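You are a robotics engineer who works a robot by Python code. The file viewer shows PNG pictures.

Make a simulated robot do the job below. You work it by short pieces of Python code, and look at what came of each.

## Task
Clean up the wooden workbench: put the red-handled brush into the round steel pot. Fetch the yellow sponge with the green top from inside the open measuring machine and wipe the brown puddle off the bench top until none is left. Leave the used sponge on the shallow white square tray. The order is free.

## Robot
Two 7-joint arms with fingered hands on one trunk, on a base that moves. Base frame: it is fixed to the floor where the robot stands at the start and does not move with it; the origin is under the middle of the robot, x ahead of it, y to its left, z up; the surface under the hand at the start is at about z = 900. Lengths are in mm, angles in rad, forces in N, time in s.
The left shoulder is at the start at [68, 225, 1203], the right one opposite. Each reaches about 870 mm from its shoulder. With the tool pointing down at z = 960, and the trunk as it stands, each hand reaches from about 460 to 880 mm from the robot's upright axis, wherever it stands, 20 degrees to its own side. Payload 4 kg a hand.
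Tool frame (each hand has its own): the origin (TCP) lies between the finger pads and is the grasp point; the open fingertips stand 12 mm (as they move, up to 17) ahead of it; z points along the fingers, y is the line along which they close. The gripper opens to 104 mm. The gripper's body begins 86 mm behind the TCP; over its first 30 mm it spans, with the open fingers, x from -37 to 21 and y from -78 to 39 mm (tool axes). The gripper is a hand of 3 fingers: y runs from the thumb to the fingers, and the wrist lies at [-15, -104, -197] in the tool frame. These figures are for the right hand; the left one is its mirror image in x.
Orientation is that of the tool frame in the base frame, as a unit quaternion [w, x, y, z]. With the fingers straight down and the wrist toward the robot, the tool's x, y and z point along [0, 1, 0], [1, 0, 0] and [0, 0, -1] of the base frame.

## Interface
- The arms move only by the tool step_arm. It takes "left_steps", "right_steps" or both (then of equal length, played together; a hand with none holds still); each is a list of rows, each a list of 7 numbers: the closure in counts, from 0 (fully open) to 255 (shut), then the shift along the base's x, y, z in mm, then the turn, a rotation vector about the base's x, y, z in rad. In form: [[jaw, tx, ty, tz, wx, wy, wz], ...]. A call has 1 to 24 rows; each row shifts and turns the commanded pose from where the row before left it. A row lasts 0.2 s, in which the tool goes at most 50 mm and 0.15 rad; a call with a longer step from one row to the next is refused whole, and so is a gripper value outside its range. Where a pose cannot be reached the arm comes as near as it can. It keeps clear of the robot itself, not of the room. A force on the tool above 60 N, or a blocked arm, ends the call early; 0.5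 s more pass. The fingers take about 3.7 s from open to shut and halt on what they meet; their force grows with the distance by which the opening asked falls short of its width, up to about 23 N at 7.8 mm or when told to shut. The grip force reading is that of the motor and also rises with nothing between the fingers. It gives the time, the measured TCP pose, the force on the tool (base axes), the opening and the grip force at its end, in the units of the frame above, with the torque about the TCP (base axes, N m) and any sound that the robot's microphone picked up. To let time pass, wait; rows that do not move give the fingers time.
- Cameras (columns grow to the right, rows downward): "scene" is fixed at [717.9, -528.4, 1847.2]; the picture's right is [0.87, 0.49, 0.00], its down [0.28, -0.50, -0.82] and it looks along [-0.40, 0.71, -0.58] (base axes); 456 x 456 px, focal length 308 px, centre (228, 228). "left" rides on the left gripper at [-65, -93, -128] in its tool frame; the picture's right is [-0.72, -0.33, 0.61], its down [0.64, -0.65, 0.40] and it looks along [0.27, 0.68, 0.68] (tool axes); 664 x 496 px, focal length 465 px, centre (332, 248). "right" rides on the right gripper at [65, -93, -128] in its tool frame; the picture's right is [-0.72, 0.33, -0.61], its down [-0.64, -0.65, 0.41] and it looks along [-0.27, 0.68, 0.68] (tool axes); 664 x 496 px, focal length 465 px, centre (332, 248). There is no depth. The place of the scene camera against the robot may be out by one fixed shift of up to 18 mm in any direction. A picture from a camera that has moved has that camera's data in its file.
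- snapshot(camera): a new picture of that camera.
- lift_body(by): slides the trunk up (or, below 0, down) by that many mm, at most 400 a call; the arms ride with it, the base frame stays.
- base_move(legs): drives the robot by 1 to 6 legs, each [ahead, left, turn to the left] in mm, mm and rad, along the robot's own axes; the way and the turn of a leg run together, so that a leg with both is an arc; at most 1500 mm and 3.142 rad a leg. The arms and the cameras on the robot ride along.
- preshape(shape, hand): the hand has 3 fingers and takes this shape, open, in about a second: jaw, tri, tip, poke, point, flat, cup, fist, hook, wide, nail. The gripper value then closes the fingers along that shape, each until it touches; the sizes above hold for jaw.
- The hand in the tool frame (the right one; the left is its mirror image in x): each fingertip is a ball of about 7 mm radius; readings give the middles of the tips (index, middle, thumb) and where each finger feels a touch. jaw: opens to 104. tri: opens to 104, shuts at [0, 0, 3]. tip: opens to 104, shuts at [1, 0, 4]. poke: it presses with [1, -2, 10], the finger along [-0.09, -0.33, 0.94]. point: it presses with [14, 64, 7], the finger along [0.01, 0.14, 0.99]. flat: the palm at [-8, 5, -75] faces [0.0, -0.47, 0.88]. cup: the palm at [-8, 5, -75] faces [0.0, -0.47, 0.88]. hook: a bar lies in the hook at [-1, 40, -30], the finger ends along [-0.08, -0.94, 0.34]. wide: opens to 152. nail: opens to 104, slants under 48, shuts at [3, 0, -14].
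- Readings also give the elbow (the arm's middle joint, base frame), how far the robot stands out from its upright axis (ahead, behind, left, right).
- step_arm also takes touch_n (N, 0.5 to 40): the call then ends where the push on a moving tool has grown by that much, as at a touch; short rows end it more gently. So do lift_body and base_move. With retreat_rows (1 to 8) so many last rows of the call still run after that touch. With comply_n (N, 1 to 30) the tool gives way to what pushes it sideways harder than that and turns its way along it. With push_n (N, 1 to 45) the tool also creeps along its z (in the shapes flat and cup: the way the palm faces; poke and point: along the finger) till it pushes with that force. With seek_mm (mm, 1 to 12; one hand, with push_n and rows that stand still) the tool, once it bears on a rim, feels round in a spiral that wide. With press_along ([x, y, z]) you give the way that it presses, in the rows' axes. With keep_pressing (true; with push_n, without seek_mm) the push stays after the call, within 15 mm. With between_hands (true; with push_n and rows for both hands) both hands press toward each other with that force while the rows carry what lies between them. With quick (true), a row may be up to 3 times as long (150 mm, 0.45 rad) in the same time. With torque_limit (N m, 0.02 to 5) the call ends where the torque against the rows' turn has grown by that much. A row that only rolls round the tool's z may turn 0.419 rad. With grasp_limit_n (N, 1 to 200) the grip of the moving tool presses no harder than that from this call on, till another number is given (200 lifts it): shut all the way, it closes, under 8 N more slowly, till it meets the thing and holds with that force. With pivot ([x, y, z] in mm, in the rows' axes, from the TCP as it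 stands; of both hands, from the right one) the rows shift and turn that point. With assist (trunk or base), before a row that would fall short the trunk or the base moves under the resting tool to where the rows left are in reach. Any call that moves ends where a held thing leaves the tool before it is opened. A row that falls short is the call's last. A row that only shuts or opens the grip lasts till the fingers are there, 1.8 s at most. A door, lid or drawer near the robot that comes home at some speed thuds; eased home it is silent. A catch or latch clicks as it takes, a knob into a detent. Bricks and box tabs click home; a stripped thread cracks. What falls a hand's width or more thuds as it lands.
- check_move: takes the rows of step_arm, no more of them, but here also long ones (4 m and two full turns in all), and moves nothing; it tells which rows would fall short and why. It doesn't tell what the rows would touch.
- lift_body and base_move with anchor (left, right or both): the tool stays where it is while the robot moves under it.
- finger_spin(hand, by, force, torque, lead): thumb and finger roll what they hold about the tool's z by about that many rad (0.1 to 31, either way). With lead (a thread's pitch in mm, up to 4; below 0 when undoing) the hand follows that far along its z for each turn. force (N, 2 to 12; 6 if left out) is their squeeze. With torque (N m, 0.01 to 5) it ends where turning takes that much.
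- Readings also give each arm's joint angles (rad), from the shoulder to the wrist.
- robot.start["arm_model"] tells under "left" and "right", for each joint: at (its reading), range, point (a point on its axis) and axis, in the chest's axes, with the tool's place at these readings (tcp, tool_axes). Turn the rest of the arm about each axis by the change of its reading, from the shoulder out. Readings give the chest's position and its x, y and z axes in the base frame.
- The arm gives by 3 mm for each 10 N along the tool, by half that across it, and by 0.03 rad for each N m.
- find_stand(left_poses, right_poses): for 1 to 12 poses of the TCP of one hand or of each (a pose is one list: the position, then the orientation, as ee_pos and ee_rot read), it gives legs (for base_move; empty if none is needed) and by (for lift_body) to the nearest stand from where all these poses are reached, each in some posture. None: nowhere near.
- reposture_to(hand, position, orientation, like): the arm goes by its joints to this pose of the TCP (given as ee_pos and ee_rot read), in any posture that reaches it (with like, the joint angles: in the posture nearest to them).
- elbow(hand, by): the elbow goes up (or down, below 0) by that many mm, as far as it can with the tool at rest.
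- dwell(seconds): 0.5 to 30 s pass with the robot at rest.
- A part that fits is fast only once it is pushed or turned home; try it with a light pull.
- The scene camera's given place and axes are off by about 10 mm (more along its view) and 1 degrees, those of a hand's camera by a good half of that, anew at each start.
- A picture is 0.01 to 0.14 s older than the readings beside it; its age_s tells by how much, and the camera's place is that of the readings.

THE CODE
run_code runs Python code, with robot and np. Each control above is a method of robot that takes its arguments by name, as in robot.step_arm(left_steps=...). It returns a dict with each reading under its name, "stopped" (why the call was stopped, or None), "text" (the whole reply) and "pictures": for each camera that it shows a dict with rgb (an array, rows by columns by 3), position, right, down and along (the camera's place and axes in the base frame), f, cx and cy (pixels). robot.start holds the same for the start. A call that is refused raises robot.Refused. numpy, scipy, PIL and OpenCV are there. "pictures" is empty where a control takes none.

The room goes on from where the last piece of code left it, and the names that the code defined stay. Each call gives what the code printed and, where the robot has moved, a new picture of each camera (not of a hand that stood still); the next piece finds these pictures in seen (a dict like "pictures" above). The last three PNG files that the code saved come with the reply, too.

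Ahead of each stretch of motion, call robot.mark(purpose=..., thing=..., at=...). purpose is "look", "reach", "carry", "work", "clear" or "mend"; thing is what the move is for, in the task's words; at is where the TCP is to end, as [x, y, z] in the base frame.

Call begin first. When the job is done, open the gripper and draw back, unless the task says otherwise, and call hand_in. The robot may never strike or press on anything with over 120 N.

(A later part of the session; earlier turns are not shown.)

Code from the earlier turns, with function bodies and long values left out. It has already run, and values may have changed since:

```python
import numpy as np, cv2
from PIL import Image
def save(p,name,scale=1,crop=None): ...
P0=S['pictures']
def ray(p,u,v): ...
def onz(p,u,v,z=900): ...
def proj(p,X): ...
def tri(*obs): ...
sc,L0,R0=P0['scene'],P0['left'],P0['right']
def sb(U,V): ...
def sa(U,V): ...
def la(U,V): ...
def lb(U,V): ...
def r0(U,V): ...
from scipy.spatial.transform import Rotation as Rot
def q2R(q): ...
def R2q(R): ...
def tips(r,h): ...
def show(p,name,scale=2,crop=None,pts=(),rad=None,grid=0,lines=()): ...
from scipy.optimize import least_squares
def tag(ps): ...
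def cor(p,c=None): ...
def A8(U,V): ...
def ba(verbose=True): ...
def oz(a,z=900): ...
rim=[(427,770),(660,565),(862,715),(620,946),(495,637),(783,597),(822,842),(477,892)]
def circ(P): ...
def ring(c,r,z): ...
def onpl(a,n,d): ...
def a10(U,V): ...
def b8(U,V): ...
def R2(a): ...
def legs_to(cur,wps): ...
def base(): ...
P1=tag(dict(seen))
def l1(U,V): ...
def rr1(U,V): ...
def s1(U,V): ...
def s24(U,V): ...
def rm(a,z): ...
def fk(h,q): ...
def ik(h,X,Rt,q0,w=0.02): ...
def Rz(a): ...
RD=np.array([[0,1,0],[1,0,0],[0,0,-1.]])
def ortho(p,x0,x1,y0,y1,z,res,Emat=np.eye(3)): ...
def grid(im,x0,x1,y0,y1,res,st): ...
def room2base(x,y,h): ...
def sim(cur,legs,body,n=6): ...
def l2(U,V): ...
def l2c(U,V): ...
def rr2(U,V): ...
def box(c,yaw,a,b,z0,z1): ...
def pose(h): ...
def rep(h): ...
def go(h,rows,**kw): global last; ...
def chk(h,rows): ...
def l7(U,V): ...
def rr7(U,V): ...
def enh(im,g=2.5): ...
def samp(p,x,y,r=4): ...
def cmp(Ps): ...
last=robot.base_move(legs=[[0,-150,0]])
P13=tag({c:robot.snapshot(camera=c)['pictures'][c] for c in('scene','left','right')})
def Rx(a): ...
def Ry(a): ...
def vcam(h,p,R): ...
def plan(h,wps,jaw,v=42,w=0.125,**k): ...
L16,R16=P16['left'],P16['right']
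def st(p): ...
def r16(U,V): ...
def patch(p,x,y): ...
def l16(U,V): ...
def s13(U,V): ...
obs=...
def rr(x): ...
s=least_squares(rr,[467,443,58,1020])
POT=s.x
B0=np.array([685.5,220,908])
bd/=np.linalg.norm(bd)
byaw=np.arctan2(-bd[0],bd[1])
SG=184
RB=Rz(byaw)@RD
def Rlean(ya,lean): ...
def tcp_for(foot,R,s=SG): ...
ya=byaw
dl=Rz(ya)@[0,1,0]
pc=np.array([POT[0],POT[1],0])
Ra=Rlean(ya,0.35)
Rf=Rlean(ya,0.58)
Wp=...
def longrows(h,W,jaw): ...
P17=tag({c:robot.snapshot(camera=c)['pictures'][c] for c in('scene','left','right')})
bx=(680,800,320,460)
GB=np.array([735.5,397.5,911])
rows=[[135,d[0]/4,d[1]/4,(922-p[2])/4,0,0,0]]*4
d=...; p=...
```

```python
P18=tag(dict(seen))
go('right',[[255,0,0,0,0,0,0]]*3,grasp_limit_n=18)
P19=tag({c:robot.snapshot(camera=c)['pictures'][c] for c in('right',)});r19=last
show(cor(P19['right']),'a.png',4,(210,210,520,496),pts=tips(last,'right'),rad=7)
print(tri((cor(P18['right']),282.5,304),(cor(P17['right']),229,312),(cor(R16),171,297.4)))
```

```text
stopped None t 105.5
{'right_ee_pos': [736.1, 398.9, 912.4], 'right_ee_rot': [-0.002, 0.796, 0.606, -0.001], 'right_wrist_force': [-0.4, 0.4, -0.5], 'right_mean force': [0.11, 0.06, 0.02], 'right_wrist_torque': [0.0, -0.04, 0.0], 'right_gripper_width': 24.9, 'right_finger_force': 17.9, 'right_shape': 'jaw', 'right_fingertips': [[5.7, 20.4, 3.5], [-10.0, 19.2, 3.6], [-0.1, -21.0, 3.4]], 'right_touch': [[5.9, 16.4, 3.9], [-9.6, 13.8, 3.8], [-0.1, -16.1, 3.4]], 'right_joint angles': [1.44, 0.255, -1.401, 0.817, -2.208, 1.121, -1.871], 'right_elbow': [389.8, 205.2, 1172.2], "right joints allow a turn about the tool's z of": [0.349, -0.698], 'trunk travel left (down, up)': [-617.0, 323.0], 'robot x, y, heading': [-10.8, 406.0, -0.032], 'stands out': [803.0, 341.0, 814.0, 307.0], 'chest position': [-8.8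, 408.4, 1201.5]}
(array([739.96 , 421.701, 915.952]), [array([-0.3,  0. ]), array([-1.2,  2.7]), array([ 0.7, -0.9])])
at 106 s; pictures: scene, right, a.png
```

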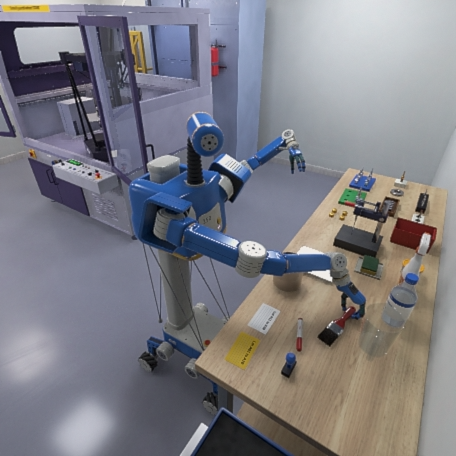

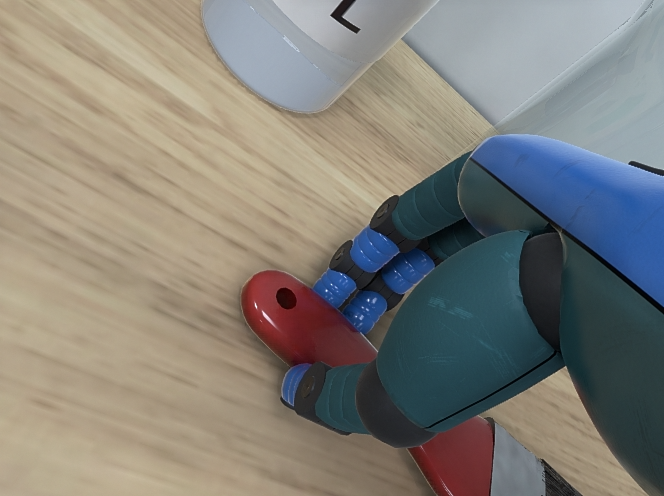

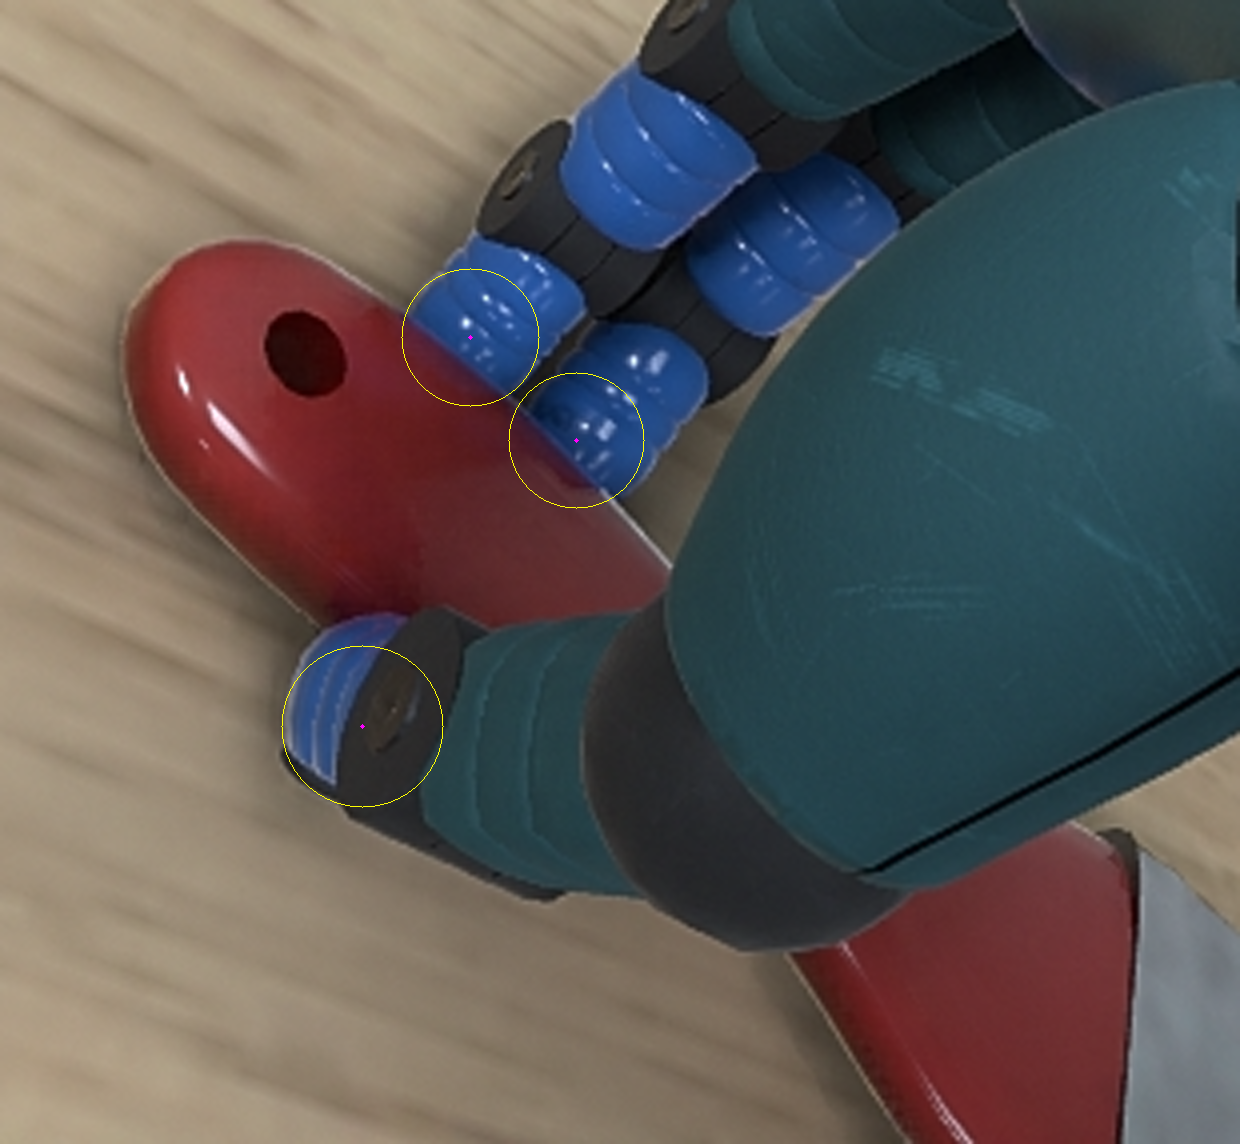

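```python
pc=np.array([467,442,0.])
robot.mark(purpose='carry',thing='red-handled brush',at=tcp_for(pc-dl*36+[0,0,908],Rf).tolist())
p,R=pose('right')
go('right',plan('right',[(p+[-3,0,20],RB),(p+[-25,8,85],Rz(byaw)@Rx(0.2)@RD)],255,v=18))
P20=tag({c:robot.snapshot(camera=c)['pictures'][c] for c in('scene','left','right')})
def brush(p,R,s=186,dy=0,dz=3):
    return [[p+R@np.array(a) for a in [(-s,-25+dy,dz),(-s,25+dy,dz),(-s+92,23+dy/2,(3+dz)/2),(-45,8,3),(10,15,3),(36,0,3),(10,-15,3),(-45,-8,3),(-s+92,-23+dy/2,(3+dz)/2),(-s,-25+dy,dz)]]]
show(cor(P20['scene']),'a.png',8,(270,220,400,360),lines=brush(*pose('right')))
show(cor(P20['left']),'b.png',4,(340,0,640,250),lines=brush(*pose('right')))
```

```text
stopped None t 108.3
{'right_ee_pos': [712.3, 406.1, 997.7], 'right_ee_rot': [-0.06, 0.792, 0.602, 0.079], 'right_wrist_force': [0.0, 0.2, -0.1], 'right_wrist_torque': [0.08, -0.01, 0.02], 'right_gripper_width': 24.6, 'right_finger_force': 18.0, 'right_shape': 'jaw', 'right_fingertips': [[5.7, 20.4, 3.5], [-10.0, 19.2, 3.6], [-0.1, -21.0, 3.4]], 'right_touch': [[6.2, 14.6, 3.3], [-10.8, 13.4, 4.1], [-0.1, -16.0, 3.0]], 'right_joint angles': [1.475, 0.499, -1.311, 1.22, -2.18, 1.166, -1.689], 'right_elbow': [388.9, 133.6, 1206.1], "right joints allow a turn about the tool's z of": [0.873, -0.873], 'trunk travel left (down, up)': [-617.0, 323.0], 'robot x, y, heading': [-10.8, 406.0, -0.032], 'stands out': [777.0, 341.0, 813.0, 325.0], 'chest position': [-8.6, 407.9, 1201.5]}
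at 109 s; pictures: scene, right, a.png, b.png
```

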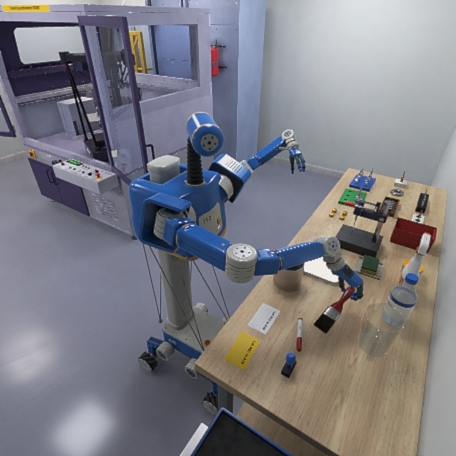

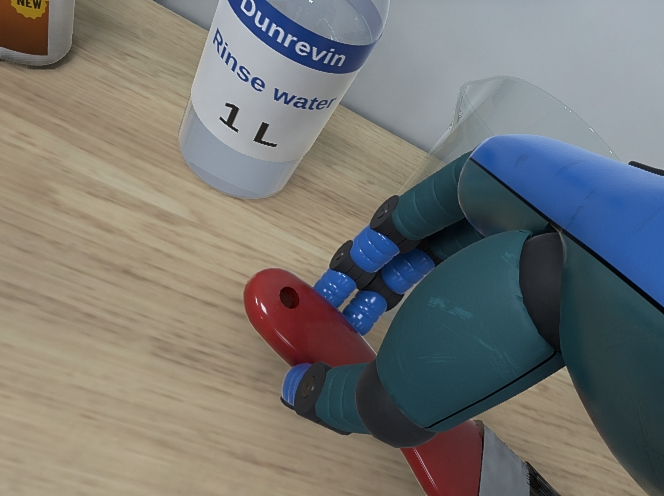

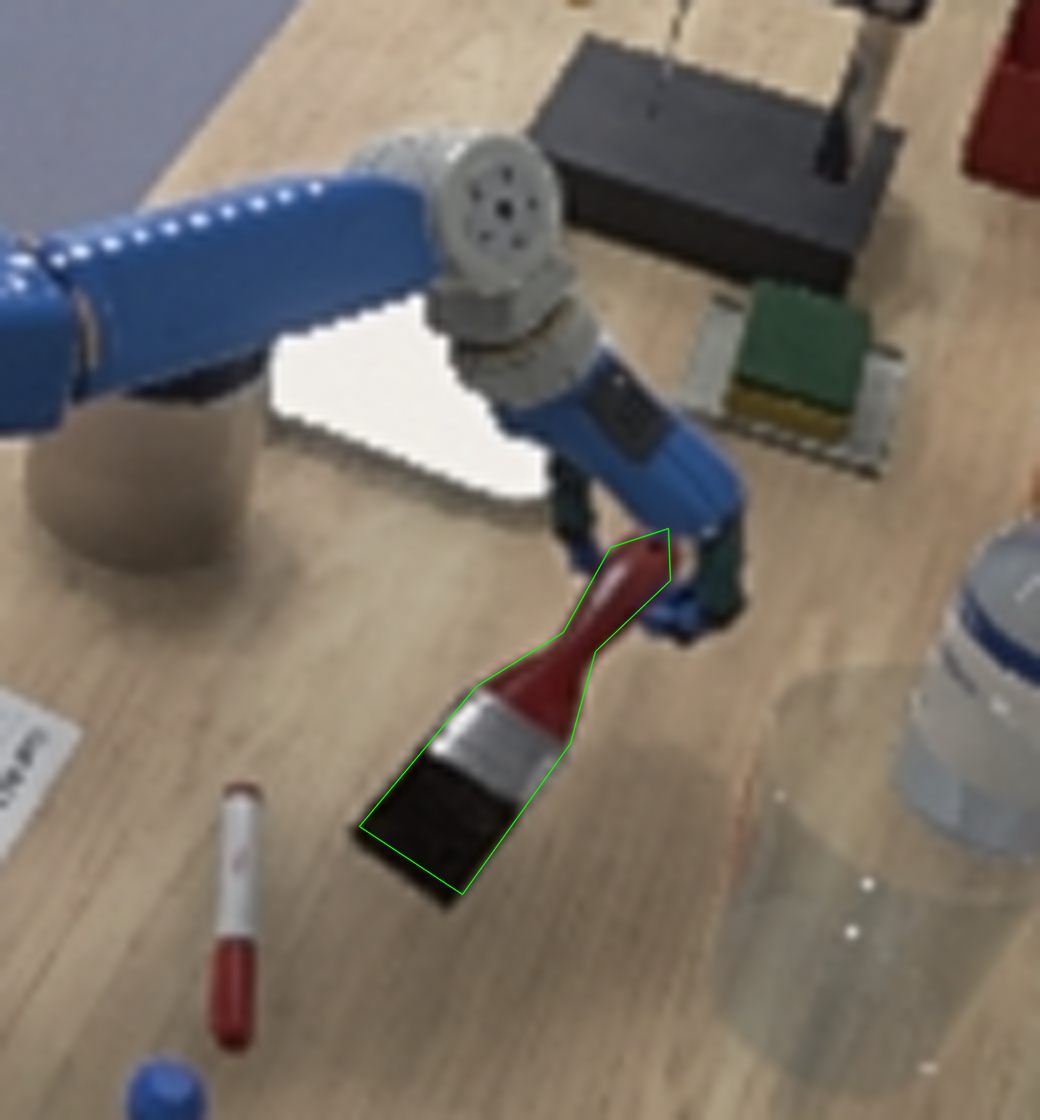

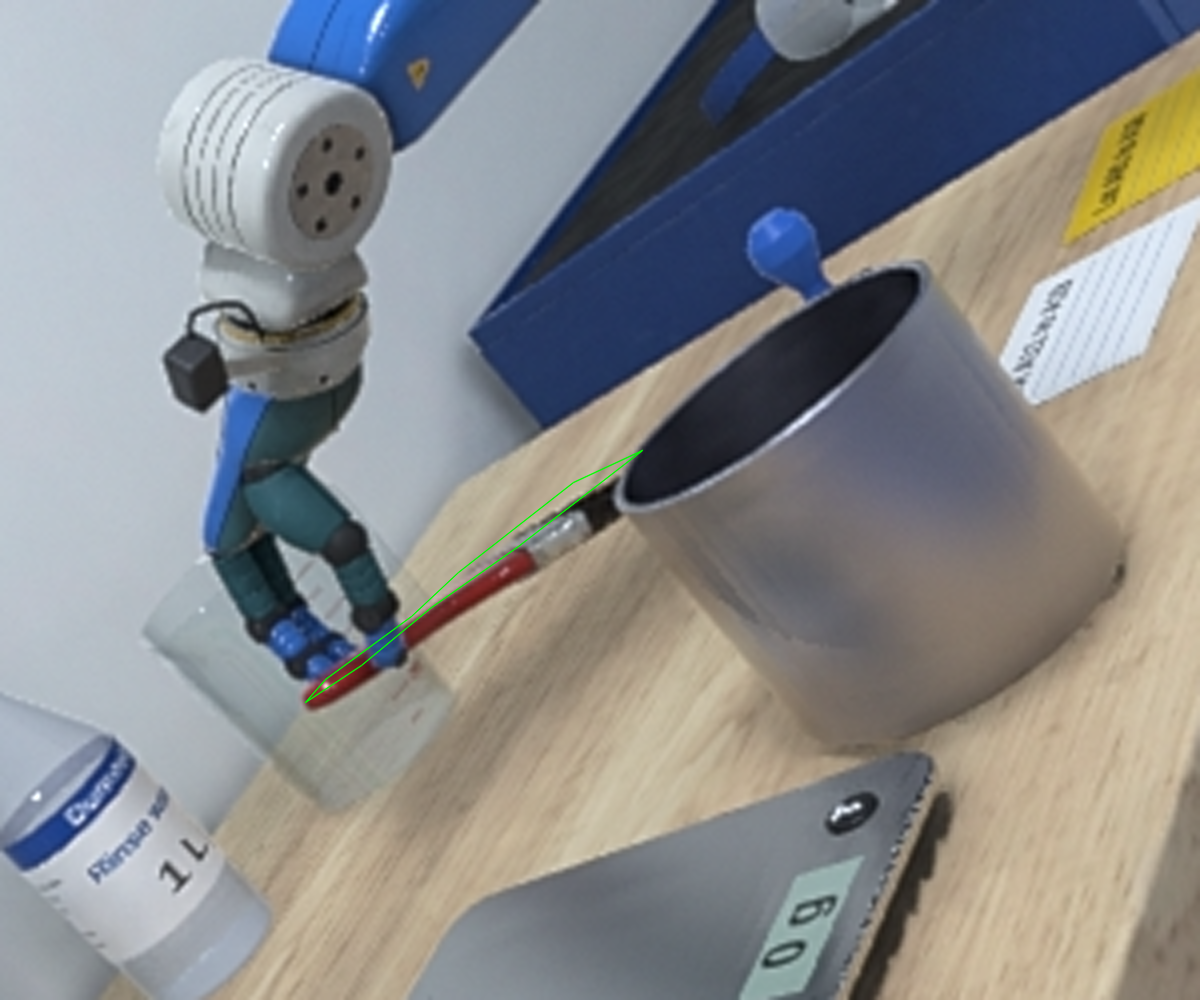

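```python
FT=np.array([-186,0,14.])
def tcp_for(foot,R): return np.array(foot)-R@FT
Ra=Rlean(byaw,0.5);A_=tcp_for(pc+[0,0,1048],Ra)
rows=plan('right',[([625,445,1160],Rz(byaw)@Rx(0.68)@RD),(A_,Ra)],255,v=28,w=0.09)
p,R=pose('right')
for r_ in rows:
    p=p+r_[1:4];R=Rot.from_rotvec(r_[4:]).as_matrix()@R;f=p+R@FT;print(f.round(),np.linalg.norm(f[:2]-pc[:2]).round())
r=chk('right',rows)
if 'every row is in reach' in r: go('right',rows)
P21=tag({c:robot.snapshot(camera=c)['pictures'][c] for c in('scene','left','right')})
ln=brush(*pose('right'),dz=14)+[ring(pc,59,1020)]
show(cor(P21['scene']),'a.png',8,(230,160,360,300),lines=ln)
show(cor(P21['left']),'b.png',5,(420,0,650,200),lines=ln)
```

```text
[662. 235. 954.] 284.0
[656. 241. 968.] 276.0
[647. 250. 983.] 263.0
[637. 260. 997.] 249.0
[ 626.  272. 1010.] 233.0
[ 614.  285. 1020.] 215.0
[ 601.  300. 1027.] 196.0
[ 588.  315. 1032.] 176.0
[ 573.  331. 1037.] 153.0
[ 556.  349. 1041.] 128.0
[ 537.  369. 1045.] 101.0
[ 517.  391. 1048.] 71.0
[ 495.  413. 1049.] 40.0
[ 476.  432. 1049.] 13.0
[ 467.  442. 1048.] 0.0
every row is in reach
right fingertips at the last pose, as now bent (base frame): [[507.0, 517.0, 1220.0], [504.0, 509.0, 1205.0], [466.0, 524.0, 1214.0]]
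stopped None t 114.9
{'right_ee_pos': [483.9, 515.9, 1216.3], 'right_ee_rot': [-0.309, 0.683, 0.523, 0.407], 'right_wrist_force': [1.2, 0.2, -0.8], 'right_wrist_torque': [0.01, -0.01, 0.0], 'right_gripper_width': 25.9, 'right_finger_force': 17.6, 'right_shape': 'jaw', 'right_fingertips': [[6.0, 18.8, 2.2], [-10.0, 19.2, 3.6], [-0.1, -21.0, 3.4]], 'right_touch': [[6.5, 14.9, 2.6], [-10.5, 13.9, 3.6], [-0.3, -15.6, 3.0]], 'right_joint angles': [1.379, 0.719, -0.929, 2.253, -2.505, 1.321, -0.712], 'right_elbow': [367.7, 55.0, 1211.0], "right joints allow a turn about the tool's z of": [4.887, -3.142], 'trunk travel left (down, up)': [-617.0, 323.0], 'robot x, y, heading': [-10.8, 406.0, -0.032], 'stands out': [542.0, 341.0, 814.0, 400.0], 'chest position': [-8.9, 408.5, 1202.4]}
at 116 s; pictures: scene, right, a.png, b.png
```

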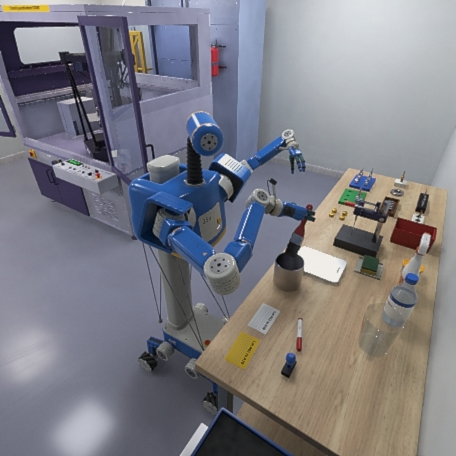

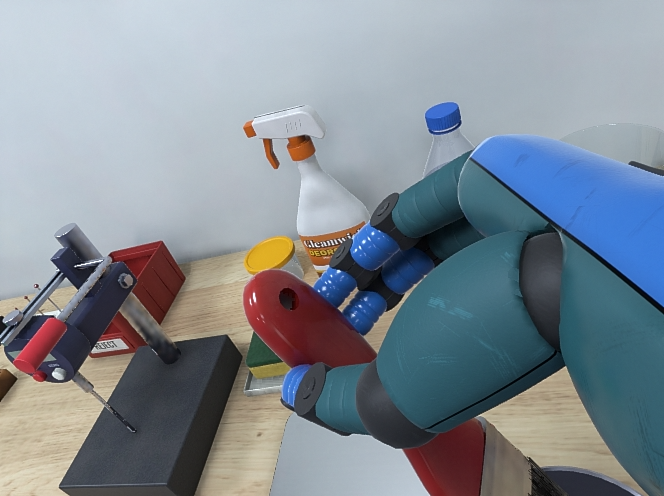

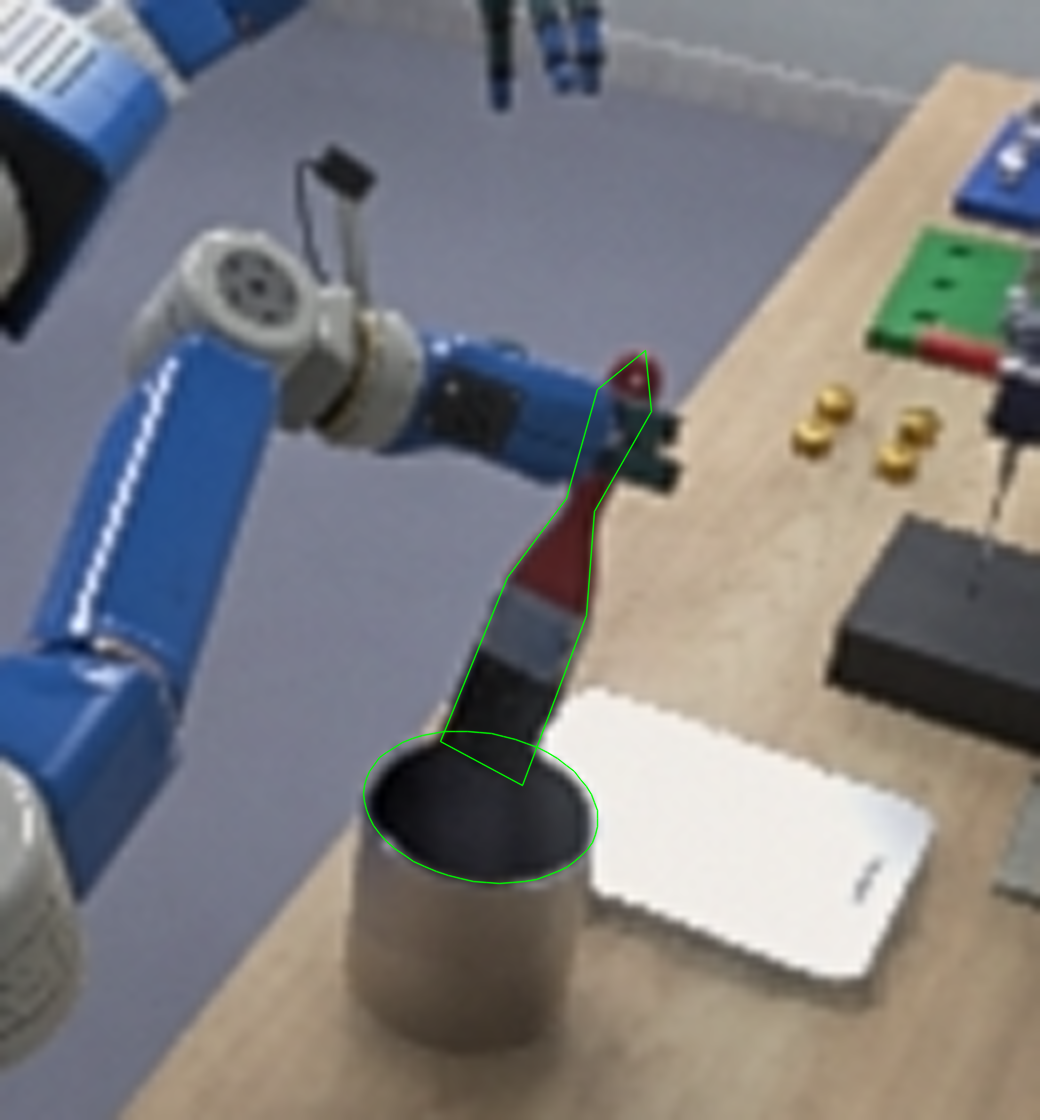

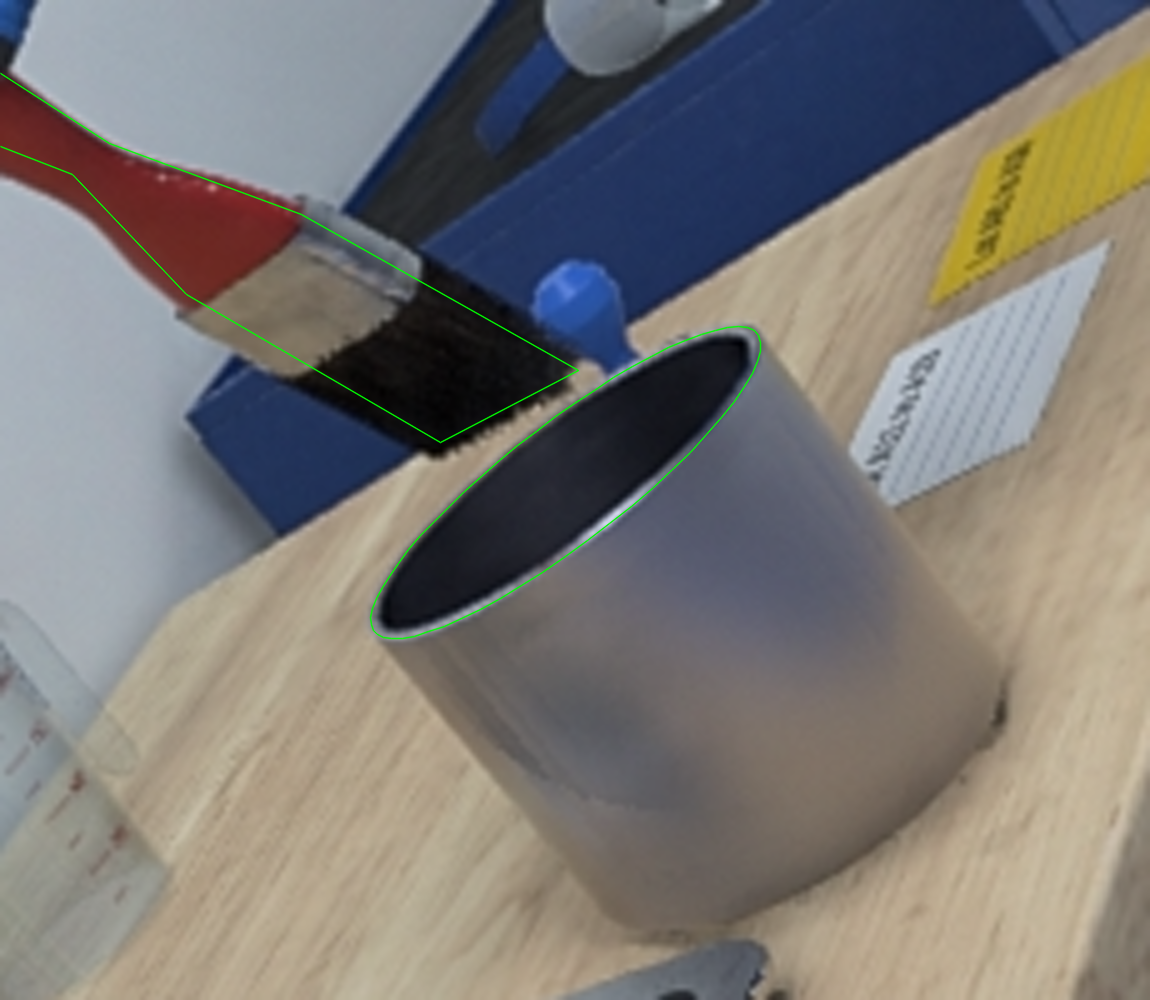

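```python
Rf=Rlean(byaw,0.66);F_=tcp_for(pc-dl*37+[0,0,907],Rf)
robot.mark(purpose='carry',thing='red-handled brush',at=F_.tolist())
rows=plan('right',[(F_+[0,0,14],Rf)],255,v=20)
r=chk('right',rows+[[255,0,0,-14,0,0,0]])
if 'every row is in reach' in r:
    go('right',rows)
    if last['stopped'] is None:
        d=F_-pose('right')[0]
        go('right',[[255]+(d/7).tolist()+[0,0,0]]*7,touch_n=1.5)
P22=tag({c:robot.snapshot(camera=c)['pictures'][c] for c in('scene','left','right')})
ln=brush(*pose('right'),dz=14)+[ring(pc,59,1020)]
p,R=pose('right');print('foot',p+R@FT)
show(cor(P22['scene']),'a.png',10,(240,200,340,300),lines=ln)
show(cor(P22['left']),'b.png',5,(420,0,650,200),lines=ln)
```

```text
every row is in reach
right fingertips at the last pose, as now bent (base frame): [[507.0, 506.0, 1065.0], [504.0, 497.0, 1051.0], [467.0, 514.0, 1060.0]]
stopped None t 118.7
{'right_ee_pos': [486.3, 507.4, 1076.0], 'right_ee_rot': [-0.266, 0.714, 0.545, 0.35], 'right_wrist_force': [-0.5, -0.2, -1.1], 'right_wrist_torque': [0.02, -0.01, -0.01], 'right_gripper_width': 25.9, 'right_finger_force': 18.0, 'right_shape': 'jaw', 'right_fingertips': [[6.0, 18.8, 2.2], [-10.0, 19.2, 3.6], [-0.1, -21.0, 3.4]], 'right_touch': [[6.3, 14.6, 3.0], [-10.1, 13.9, 4.3], [0.9, -15.8, 2.7]], 'right_joint angles': [1.22, 0.688, -1.164, 2.248, -2.73, 1.295, -0.733], 'right_elbow': [357.9, 55.1, 1156.0], "right joints allow a turn about the tool's z of": [5.061, -0.175], 'trunk travel left (down, up)': [-617.0, 323.0], 'robot x, y, heading': [-10.8, 406.0, -0.032], 'stands out': [544.0, 341.0, 814.0, 398.0], 'chest position': [-8.9, 408.5, 1202.4]}
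stopped None t 120.7
{'right_ee_pos': [484.2, 504.7, 1063.2], 'right_ee_rot': [-0.266, 0.714, 0.545, 0.35], 'right_wrist_force': [0.1, -0.5, -0.2], 'right_wrist_torque': [-0.01, 0.0, -0.04], 'right_gripper_width': 25.6, 'right_finger_force': 18.2, 'right_shape': 'jaw', 'right_fingertips': [[5.4, 19.5, 3.6], [-10.2, 18.5, 4.4], [1.3, -21.4, 2.6]], 'right_touch': [[6.3, 14.8, 2.7], [-10.3, 13.6, 4.7], [1.6, -15.3, 3.3]], 'right_joint angles': [1.194, 0.691, -1.185, 2.253, -2.766, 1.285, -0.726], 'right_elbow': [355.0, 51.9, 1146.4], "right joints allow a turn about the tool's z of": [5.061, 0.0], 'trunk travel left (down, up)': [-617.0, 323.0], 'robot x, y, heading': [-10.8, 406.0, -0.032], 'stands out': [542.0, 341.0, 813.0, 401.0], 'chest position': [-9.0, 408.4, 1202.4]}
foot [457.189 405.243 907.73 ]
at 122 s; pictures: scene, right, a.png, b.png
```

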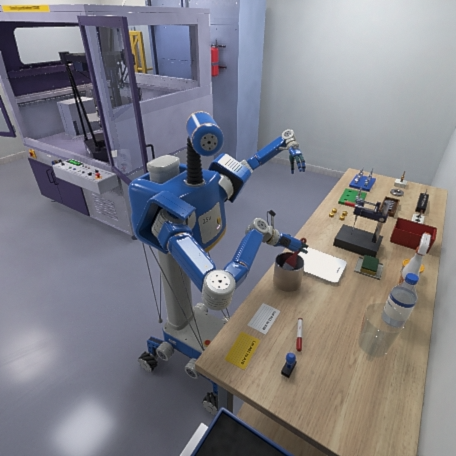

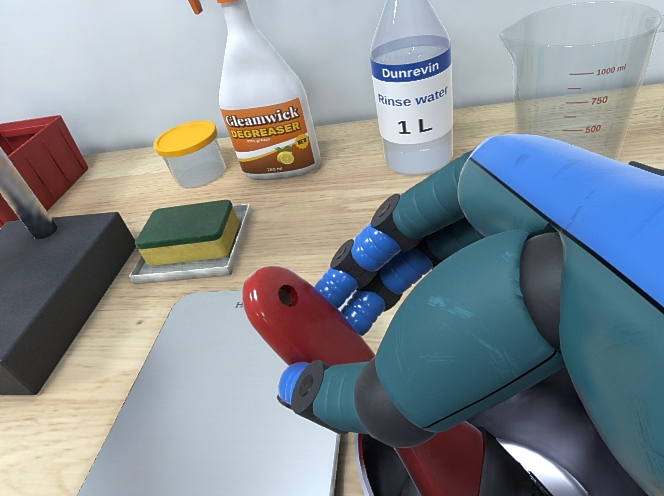

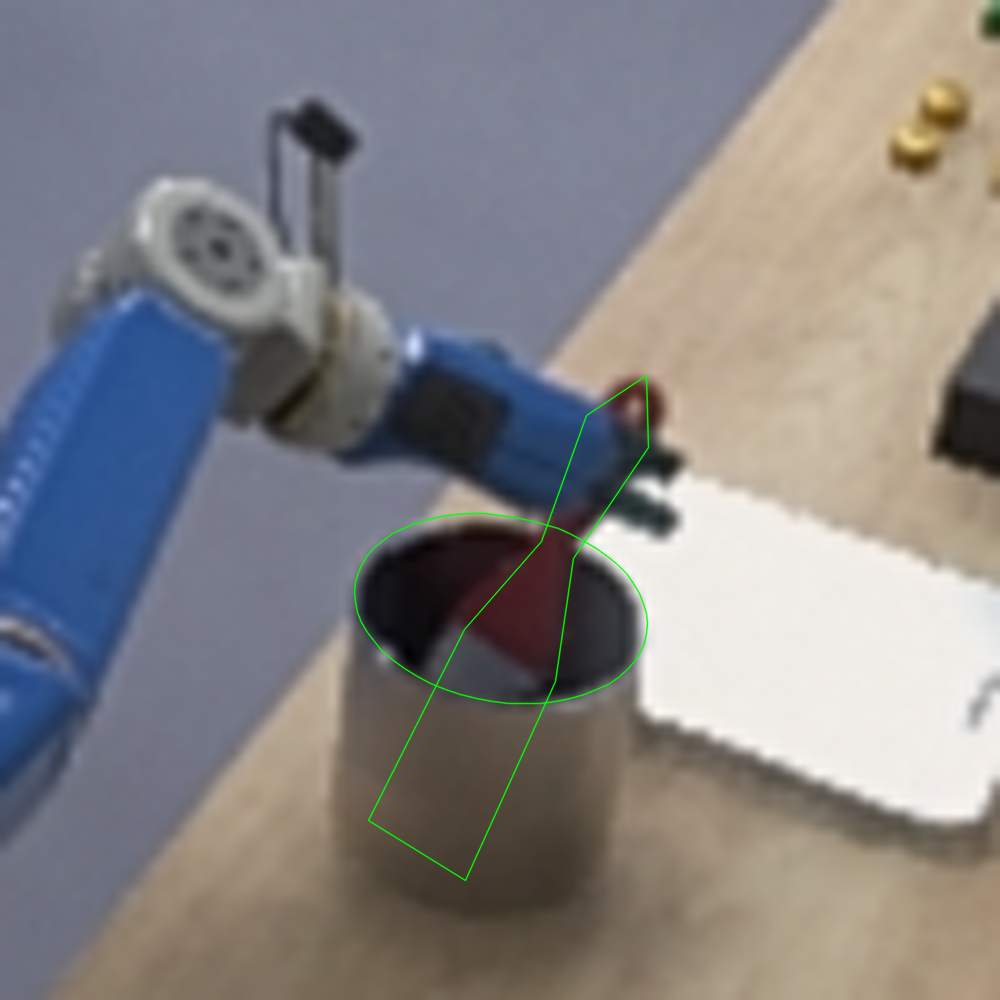

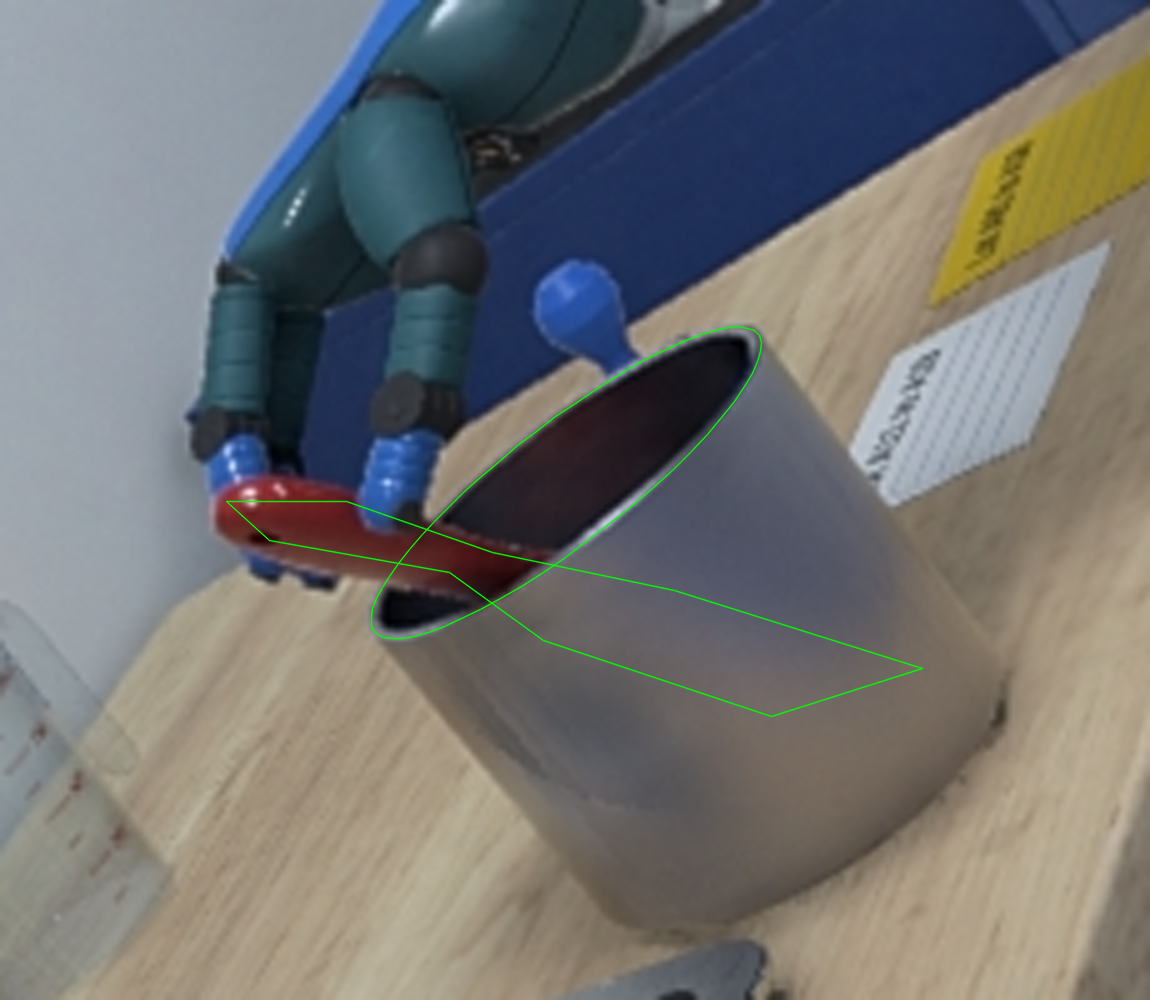

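```python
END=np.array([440,330,1200.])
robot.mark(purpose='clear',thing='red-handled brush',at=END.tolist())
go('right',[[105,0,0,0,0,0,0]])
p,R=pose('right')
rows=plan('right',[(p-R[:,2]*60,None),(END,None)],0,jaw0=105,v=28)+[[0,0,0,0,0,0,0]]
r=chk('right',rows)
if 'every row is in reach' in r and 'right_touch' not in last and last['right_gripper_width']>50: go('right',rows)
P23=tag({c:robot.snapshot(camera=c)['pictures'][c] for c in('scene','left','right')})
Image.fromarray(np.hstack([cv2.resize(np.asarray(P['scene']['rgb'])[160:400,215:456],None,fx=3,fy=3,interpolation=cv2.INTER_CUBIC) for P in (P1,P23)])).save('a.png')
show(cor(P23['left']),'b.png',3,(300,0,664,370),lines=[ring(pc,59,1020)])
save(P22['right'],'c.png',7,(115,180,270,295))
```

```text
stopped None t 123.3
{'right_ee_pos': [484.0, 504.9, 1063.1], 'right_ee_rot': [-0.266, 0.714, 0.545, 0.35], 'right_wrist_force': [1.0, -0.9, -0.7], 'right_mean force': [0.14, -0.2, -0.07], 'right_wrist_torque': [-0.03, 0.0, -0.01], 'right_gripper_width': 61.0, 'right_finger_force': 0.0, 'right_shape': 'jaw', 'right_fingertips': [[6.2, 37.1, 4.2], [-11.1, 37.7, 3.7], [-0.7, -39.0, 2.4]], 'right_joint angles': [1.196, 0.689, -1.185, 2.253, -2.765, 1.286, -0.726], 'right_elbow': [355.0, 51.9, 1146.4], "right joints allow a turn about the tool's z of": [5.061, 0.0], 'trunk travel left (down, up)': [-617.0, 323.0], 'robot x, y, heading': [-10.8, 406.0, -0.032], 'stands out': [552.0, 341.0, 814.0, 401.0], 'chest position': [-9.0, 408.5, 1202.4]}
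right hand would fall short: row 9 (row 9: joint 4, 6 at its end (1 is at the shoulder); short by 11.0 mm and 0.0 rad; another posture of the arm reaches the last pose; with assist the robot looks for a place from which the rows are in reach)
right fingertips at the last pose, as now bent (base frame): [[478.0, 325.0, 1202.0], [476.0, 315.0, 1189.0], [404.0, 341.0, 1198.0]]
at 125 s; pictures: scene, right, a.png, b.png, c.png
```

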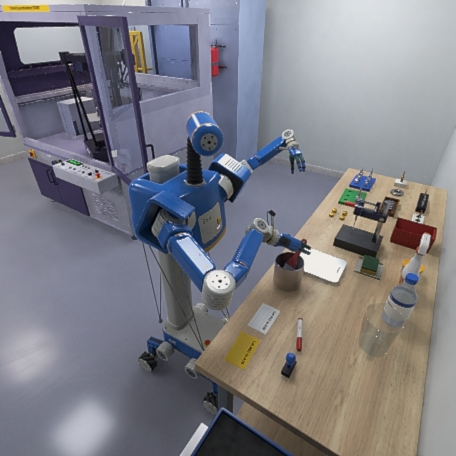

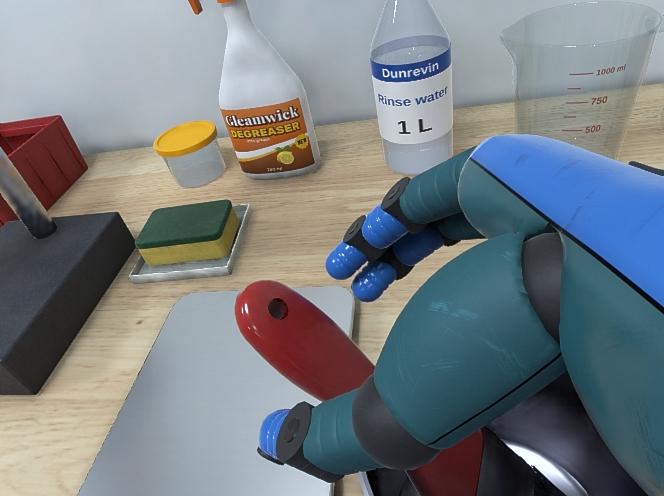

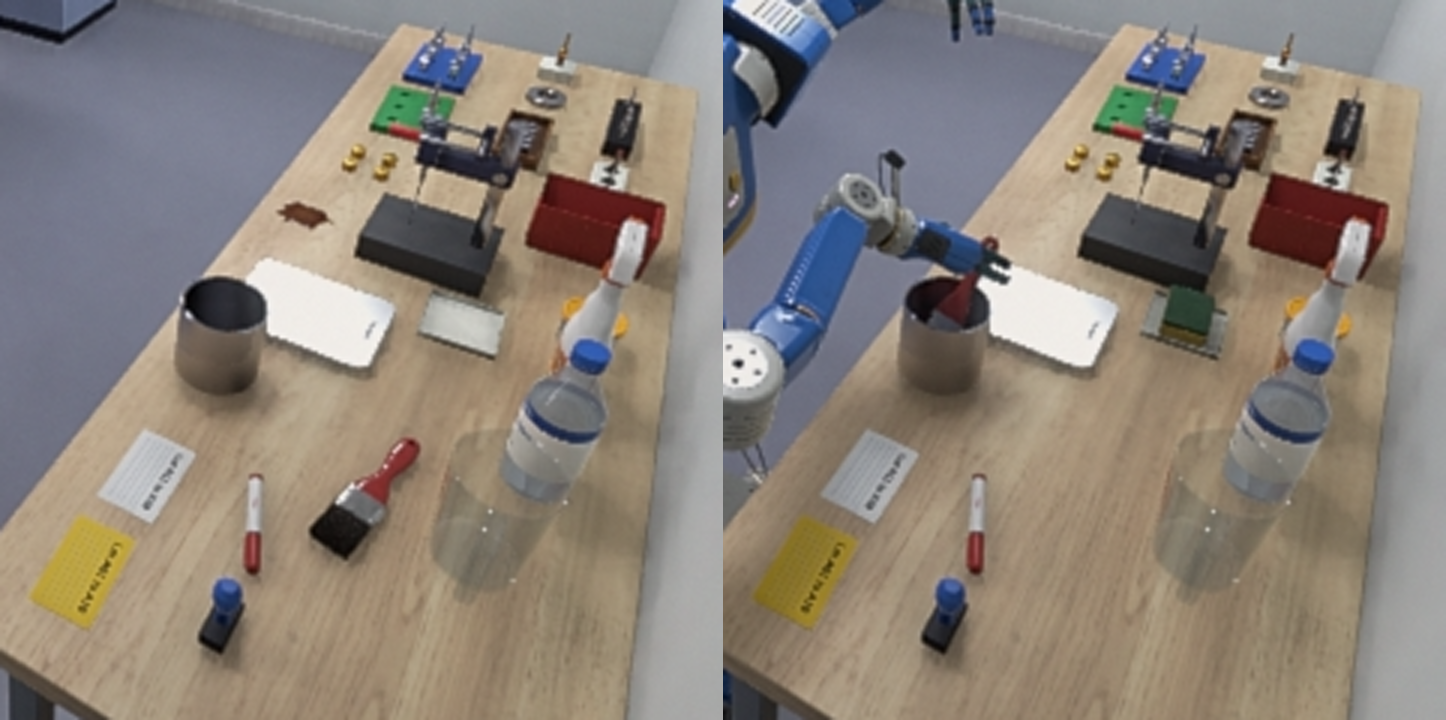

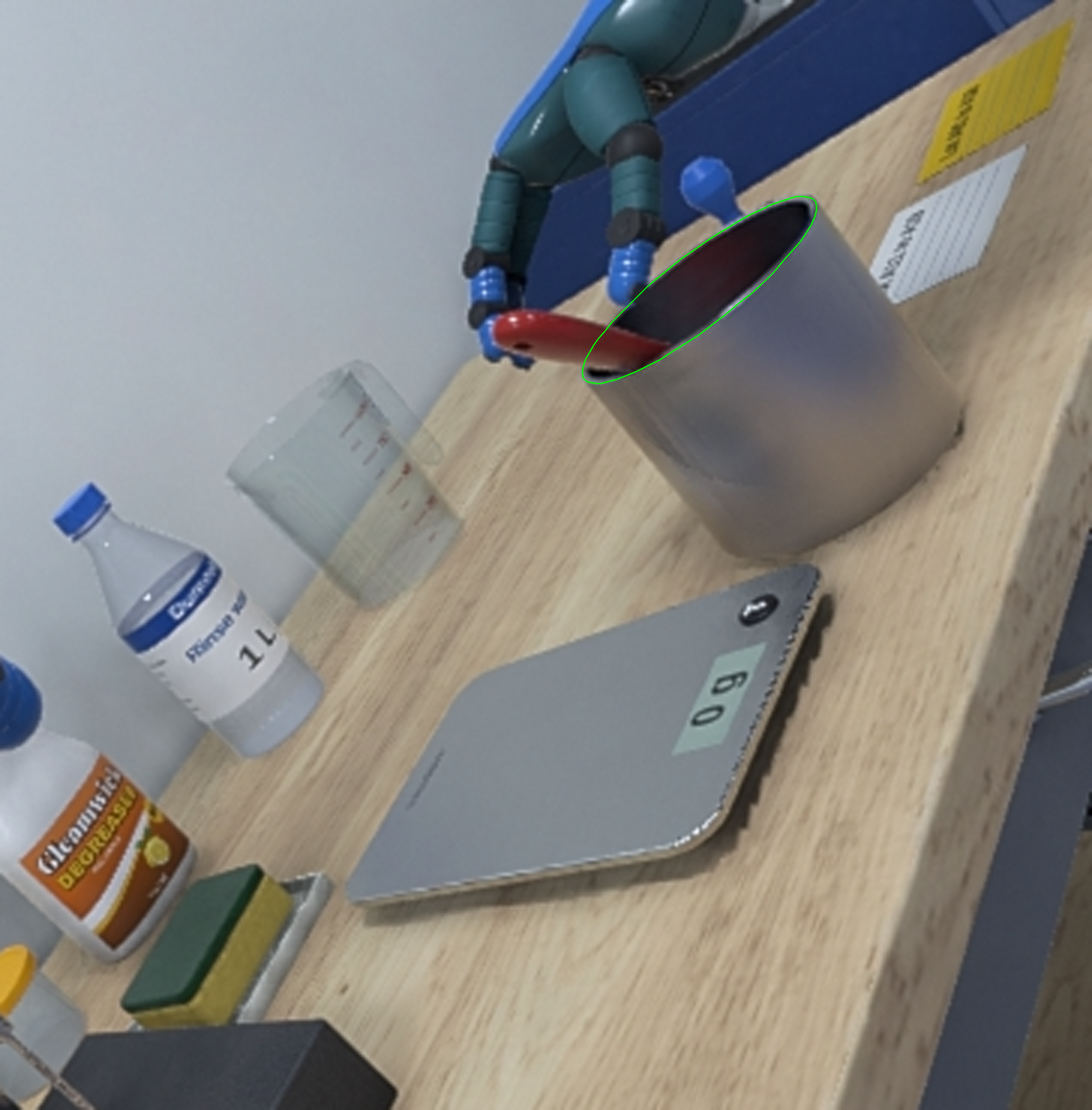

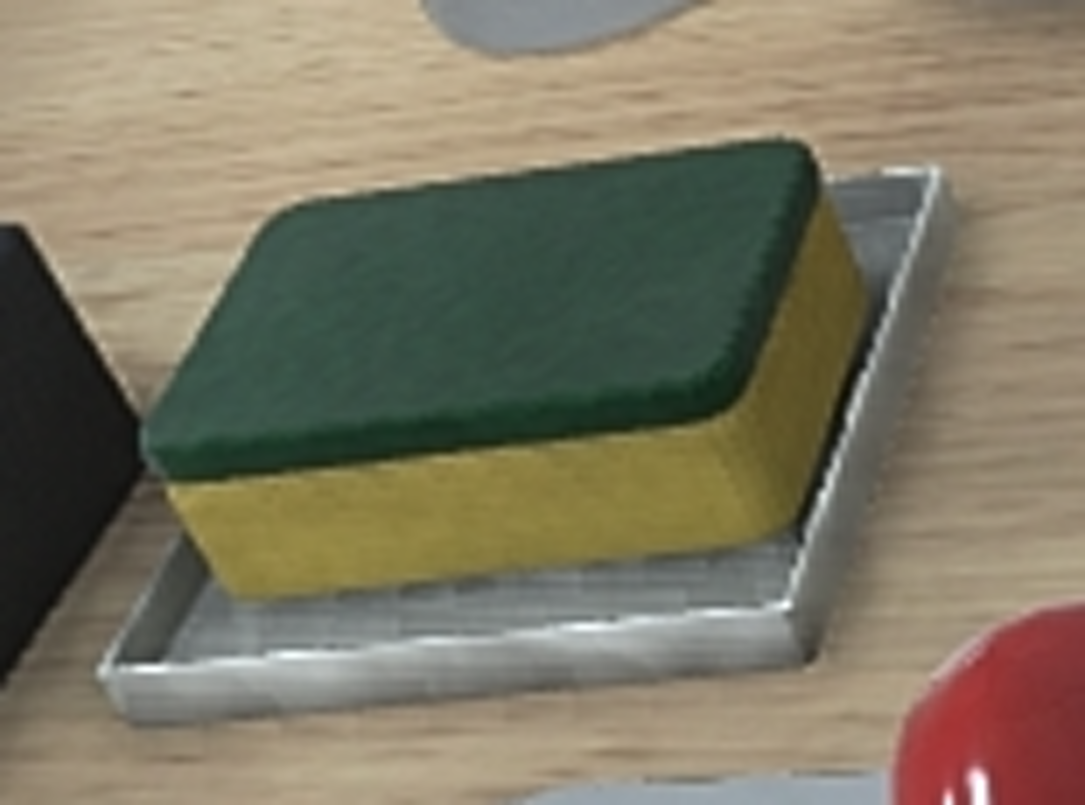

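```python
END=np.array([500,385,1240.])
robot.mark(purpose='clear',thing='red-handled brush',at=END.tolist())
p,R=pose('right')
rows=plan('right',[(p-R[:,2]*55,None),(END,None)],0,jaw0=80,v=28)+[[0,0,0,0,0,0,0]]
r=chk('right',rows)
if 'every row is in reach' in r: go('right',rows)
P24=tag({c:robot.snapshot(camera=c)['pictures'][c] for c in('scene','left','right')})
Image.fromarray(np.hstack([cv2.resize(np.asarray(P['scene']['rgb'])[160:400,215:456],None,fx=3,fy=3,interpolation=cv2.INTER_CUBIC) for P in (P1,P24)])).save('a.png')
show(cor(P24['left']),'b.png',2,(280,0,664,496),lines=[ring(pc,59,1020)])
Image.fromarray(np.hstack([cv2.resize(np.asarray(P['scene']['rgb'])[0:240,0:200],None,fx=3.5,fy=3.5,interpolation=cv2.INTER_CUBIC) for P in (P0,P24)])).save('c.png')
```

```text
every row is in reach
right fingertips at the last pose, as now bent (base frame): [[538.0, 380.0, 1242.0], [536.0, 370.0, 1229.0], [464.0, 396.0, 1238.0]]
stopped None t 128.2
{'right_ee_pos': [499.8, 383.4, 1240.1], 'right_ee_rot': [-0.266, 0.714, 0.545, 0.35], 'right_wrist_force': [0.4, 0.1, -0.6], 'right_wrist_torque': [-0.01, 0.01, 0.01], 'right_gripper_width': 98.5, 'right_finger_force': 0.1, 'right_shape': 'jaw', 'right_fingertips': [[5.5, 57.8, 3.1], [-10.8, 59.3, 3.7], [0.1, -59.9, 1.1]], 'right_joint angles': [1.389, 1.185, -0.827, 2.295, -2.053, 1.133, -1.009], 'right_elbow': [282.6, -52.1, 1270.0], "right joints allow a turn about the tool's z of": [6.283, -3.142], 'trunk travel left (down, up)': [-617.0, 323.0], 'robot x, y, heading': [-10.8, 406.0, -0.032], 'stands out': [582.0, 341.0, 814.0, 517.0], 'chest position': [-9.4, 408.4, 1200.9]}
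at 129 s; pictures: scene, right, a.png, b.png, c.png
```

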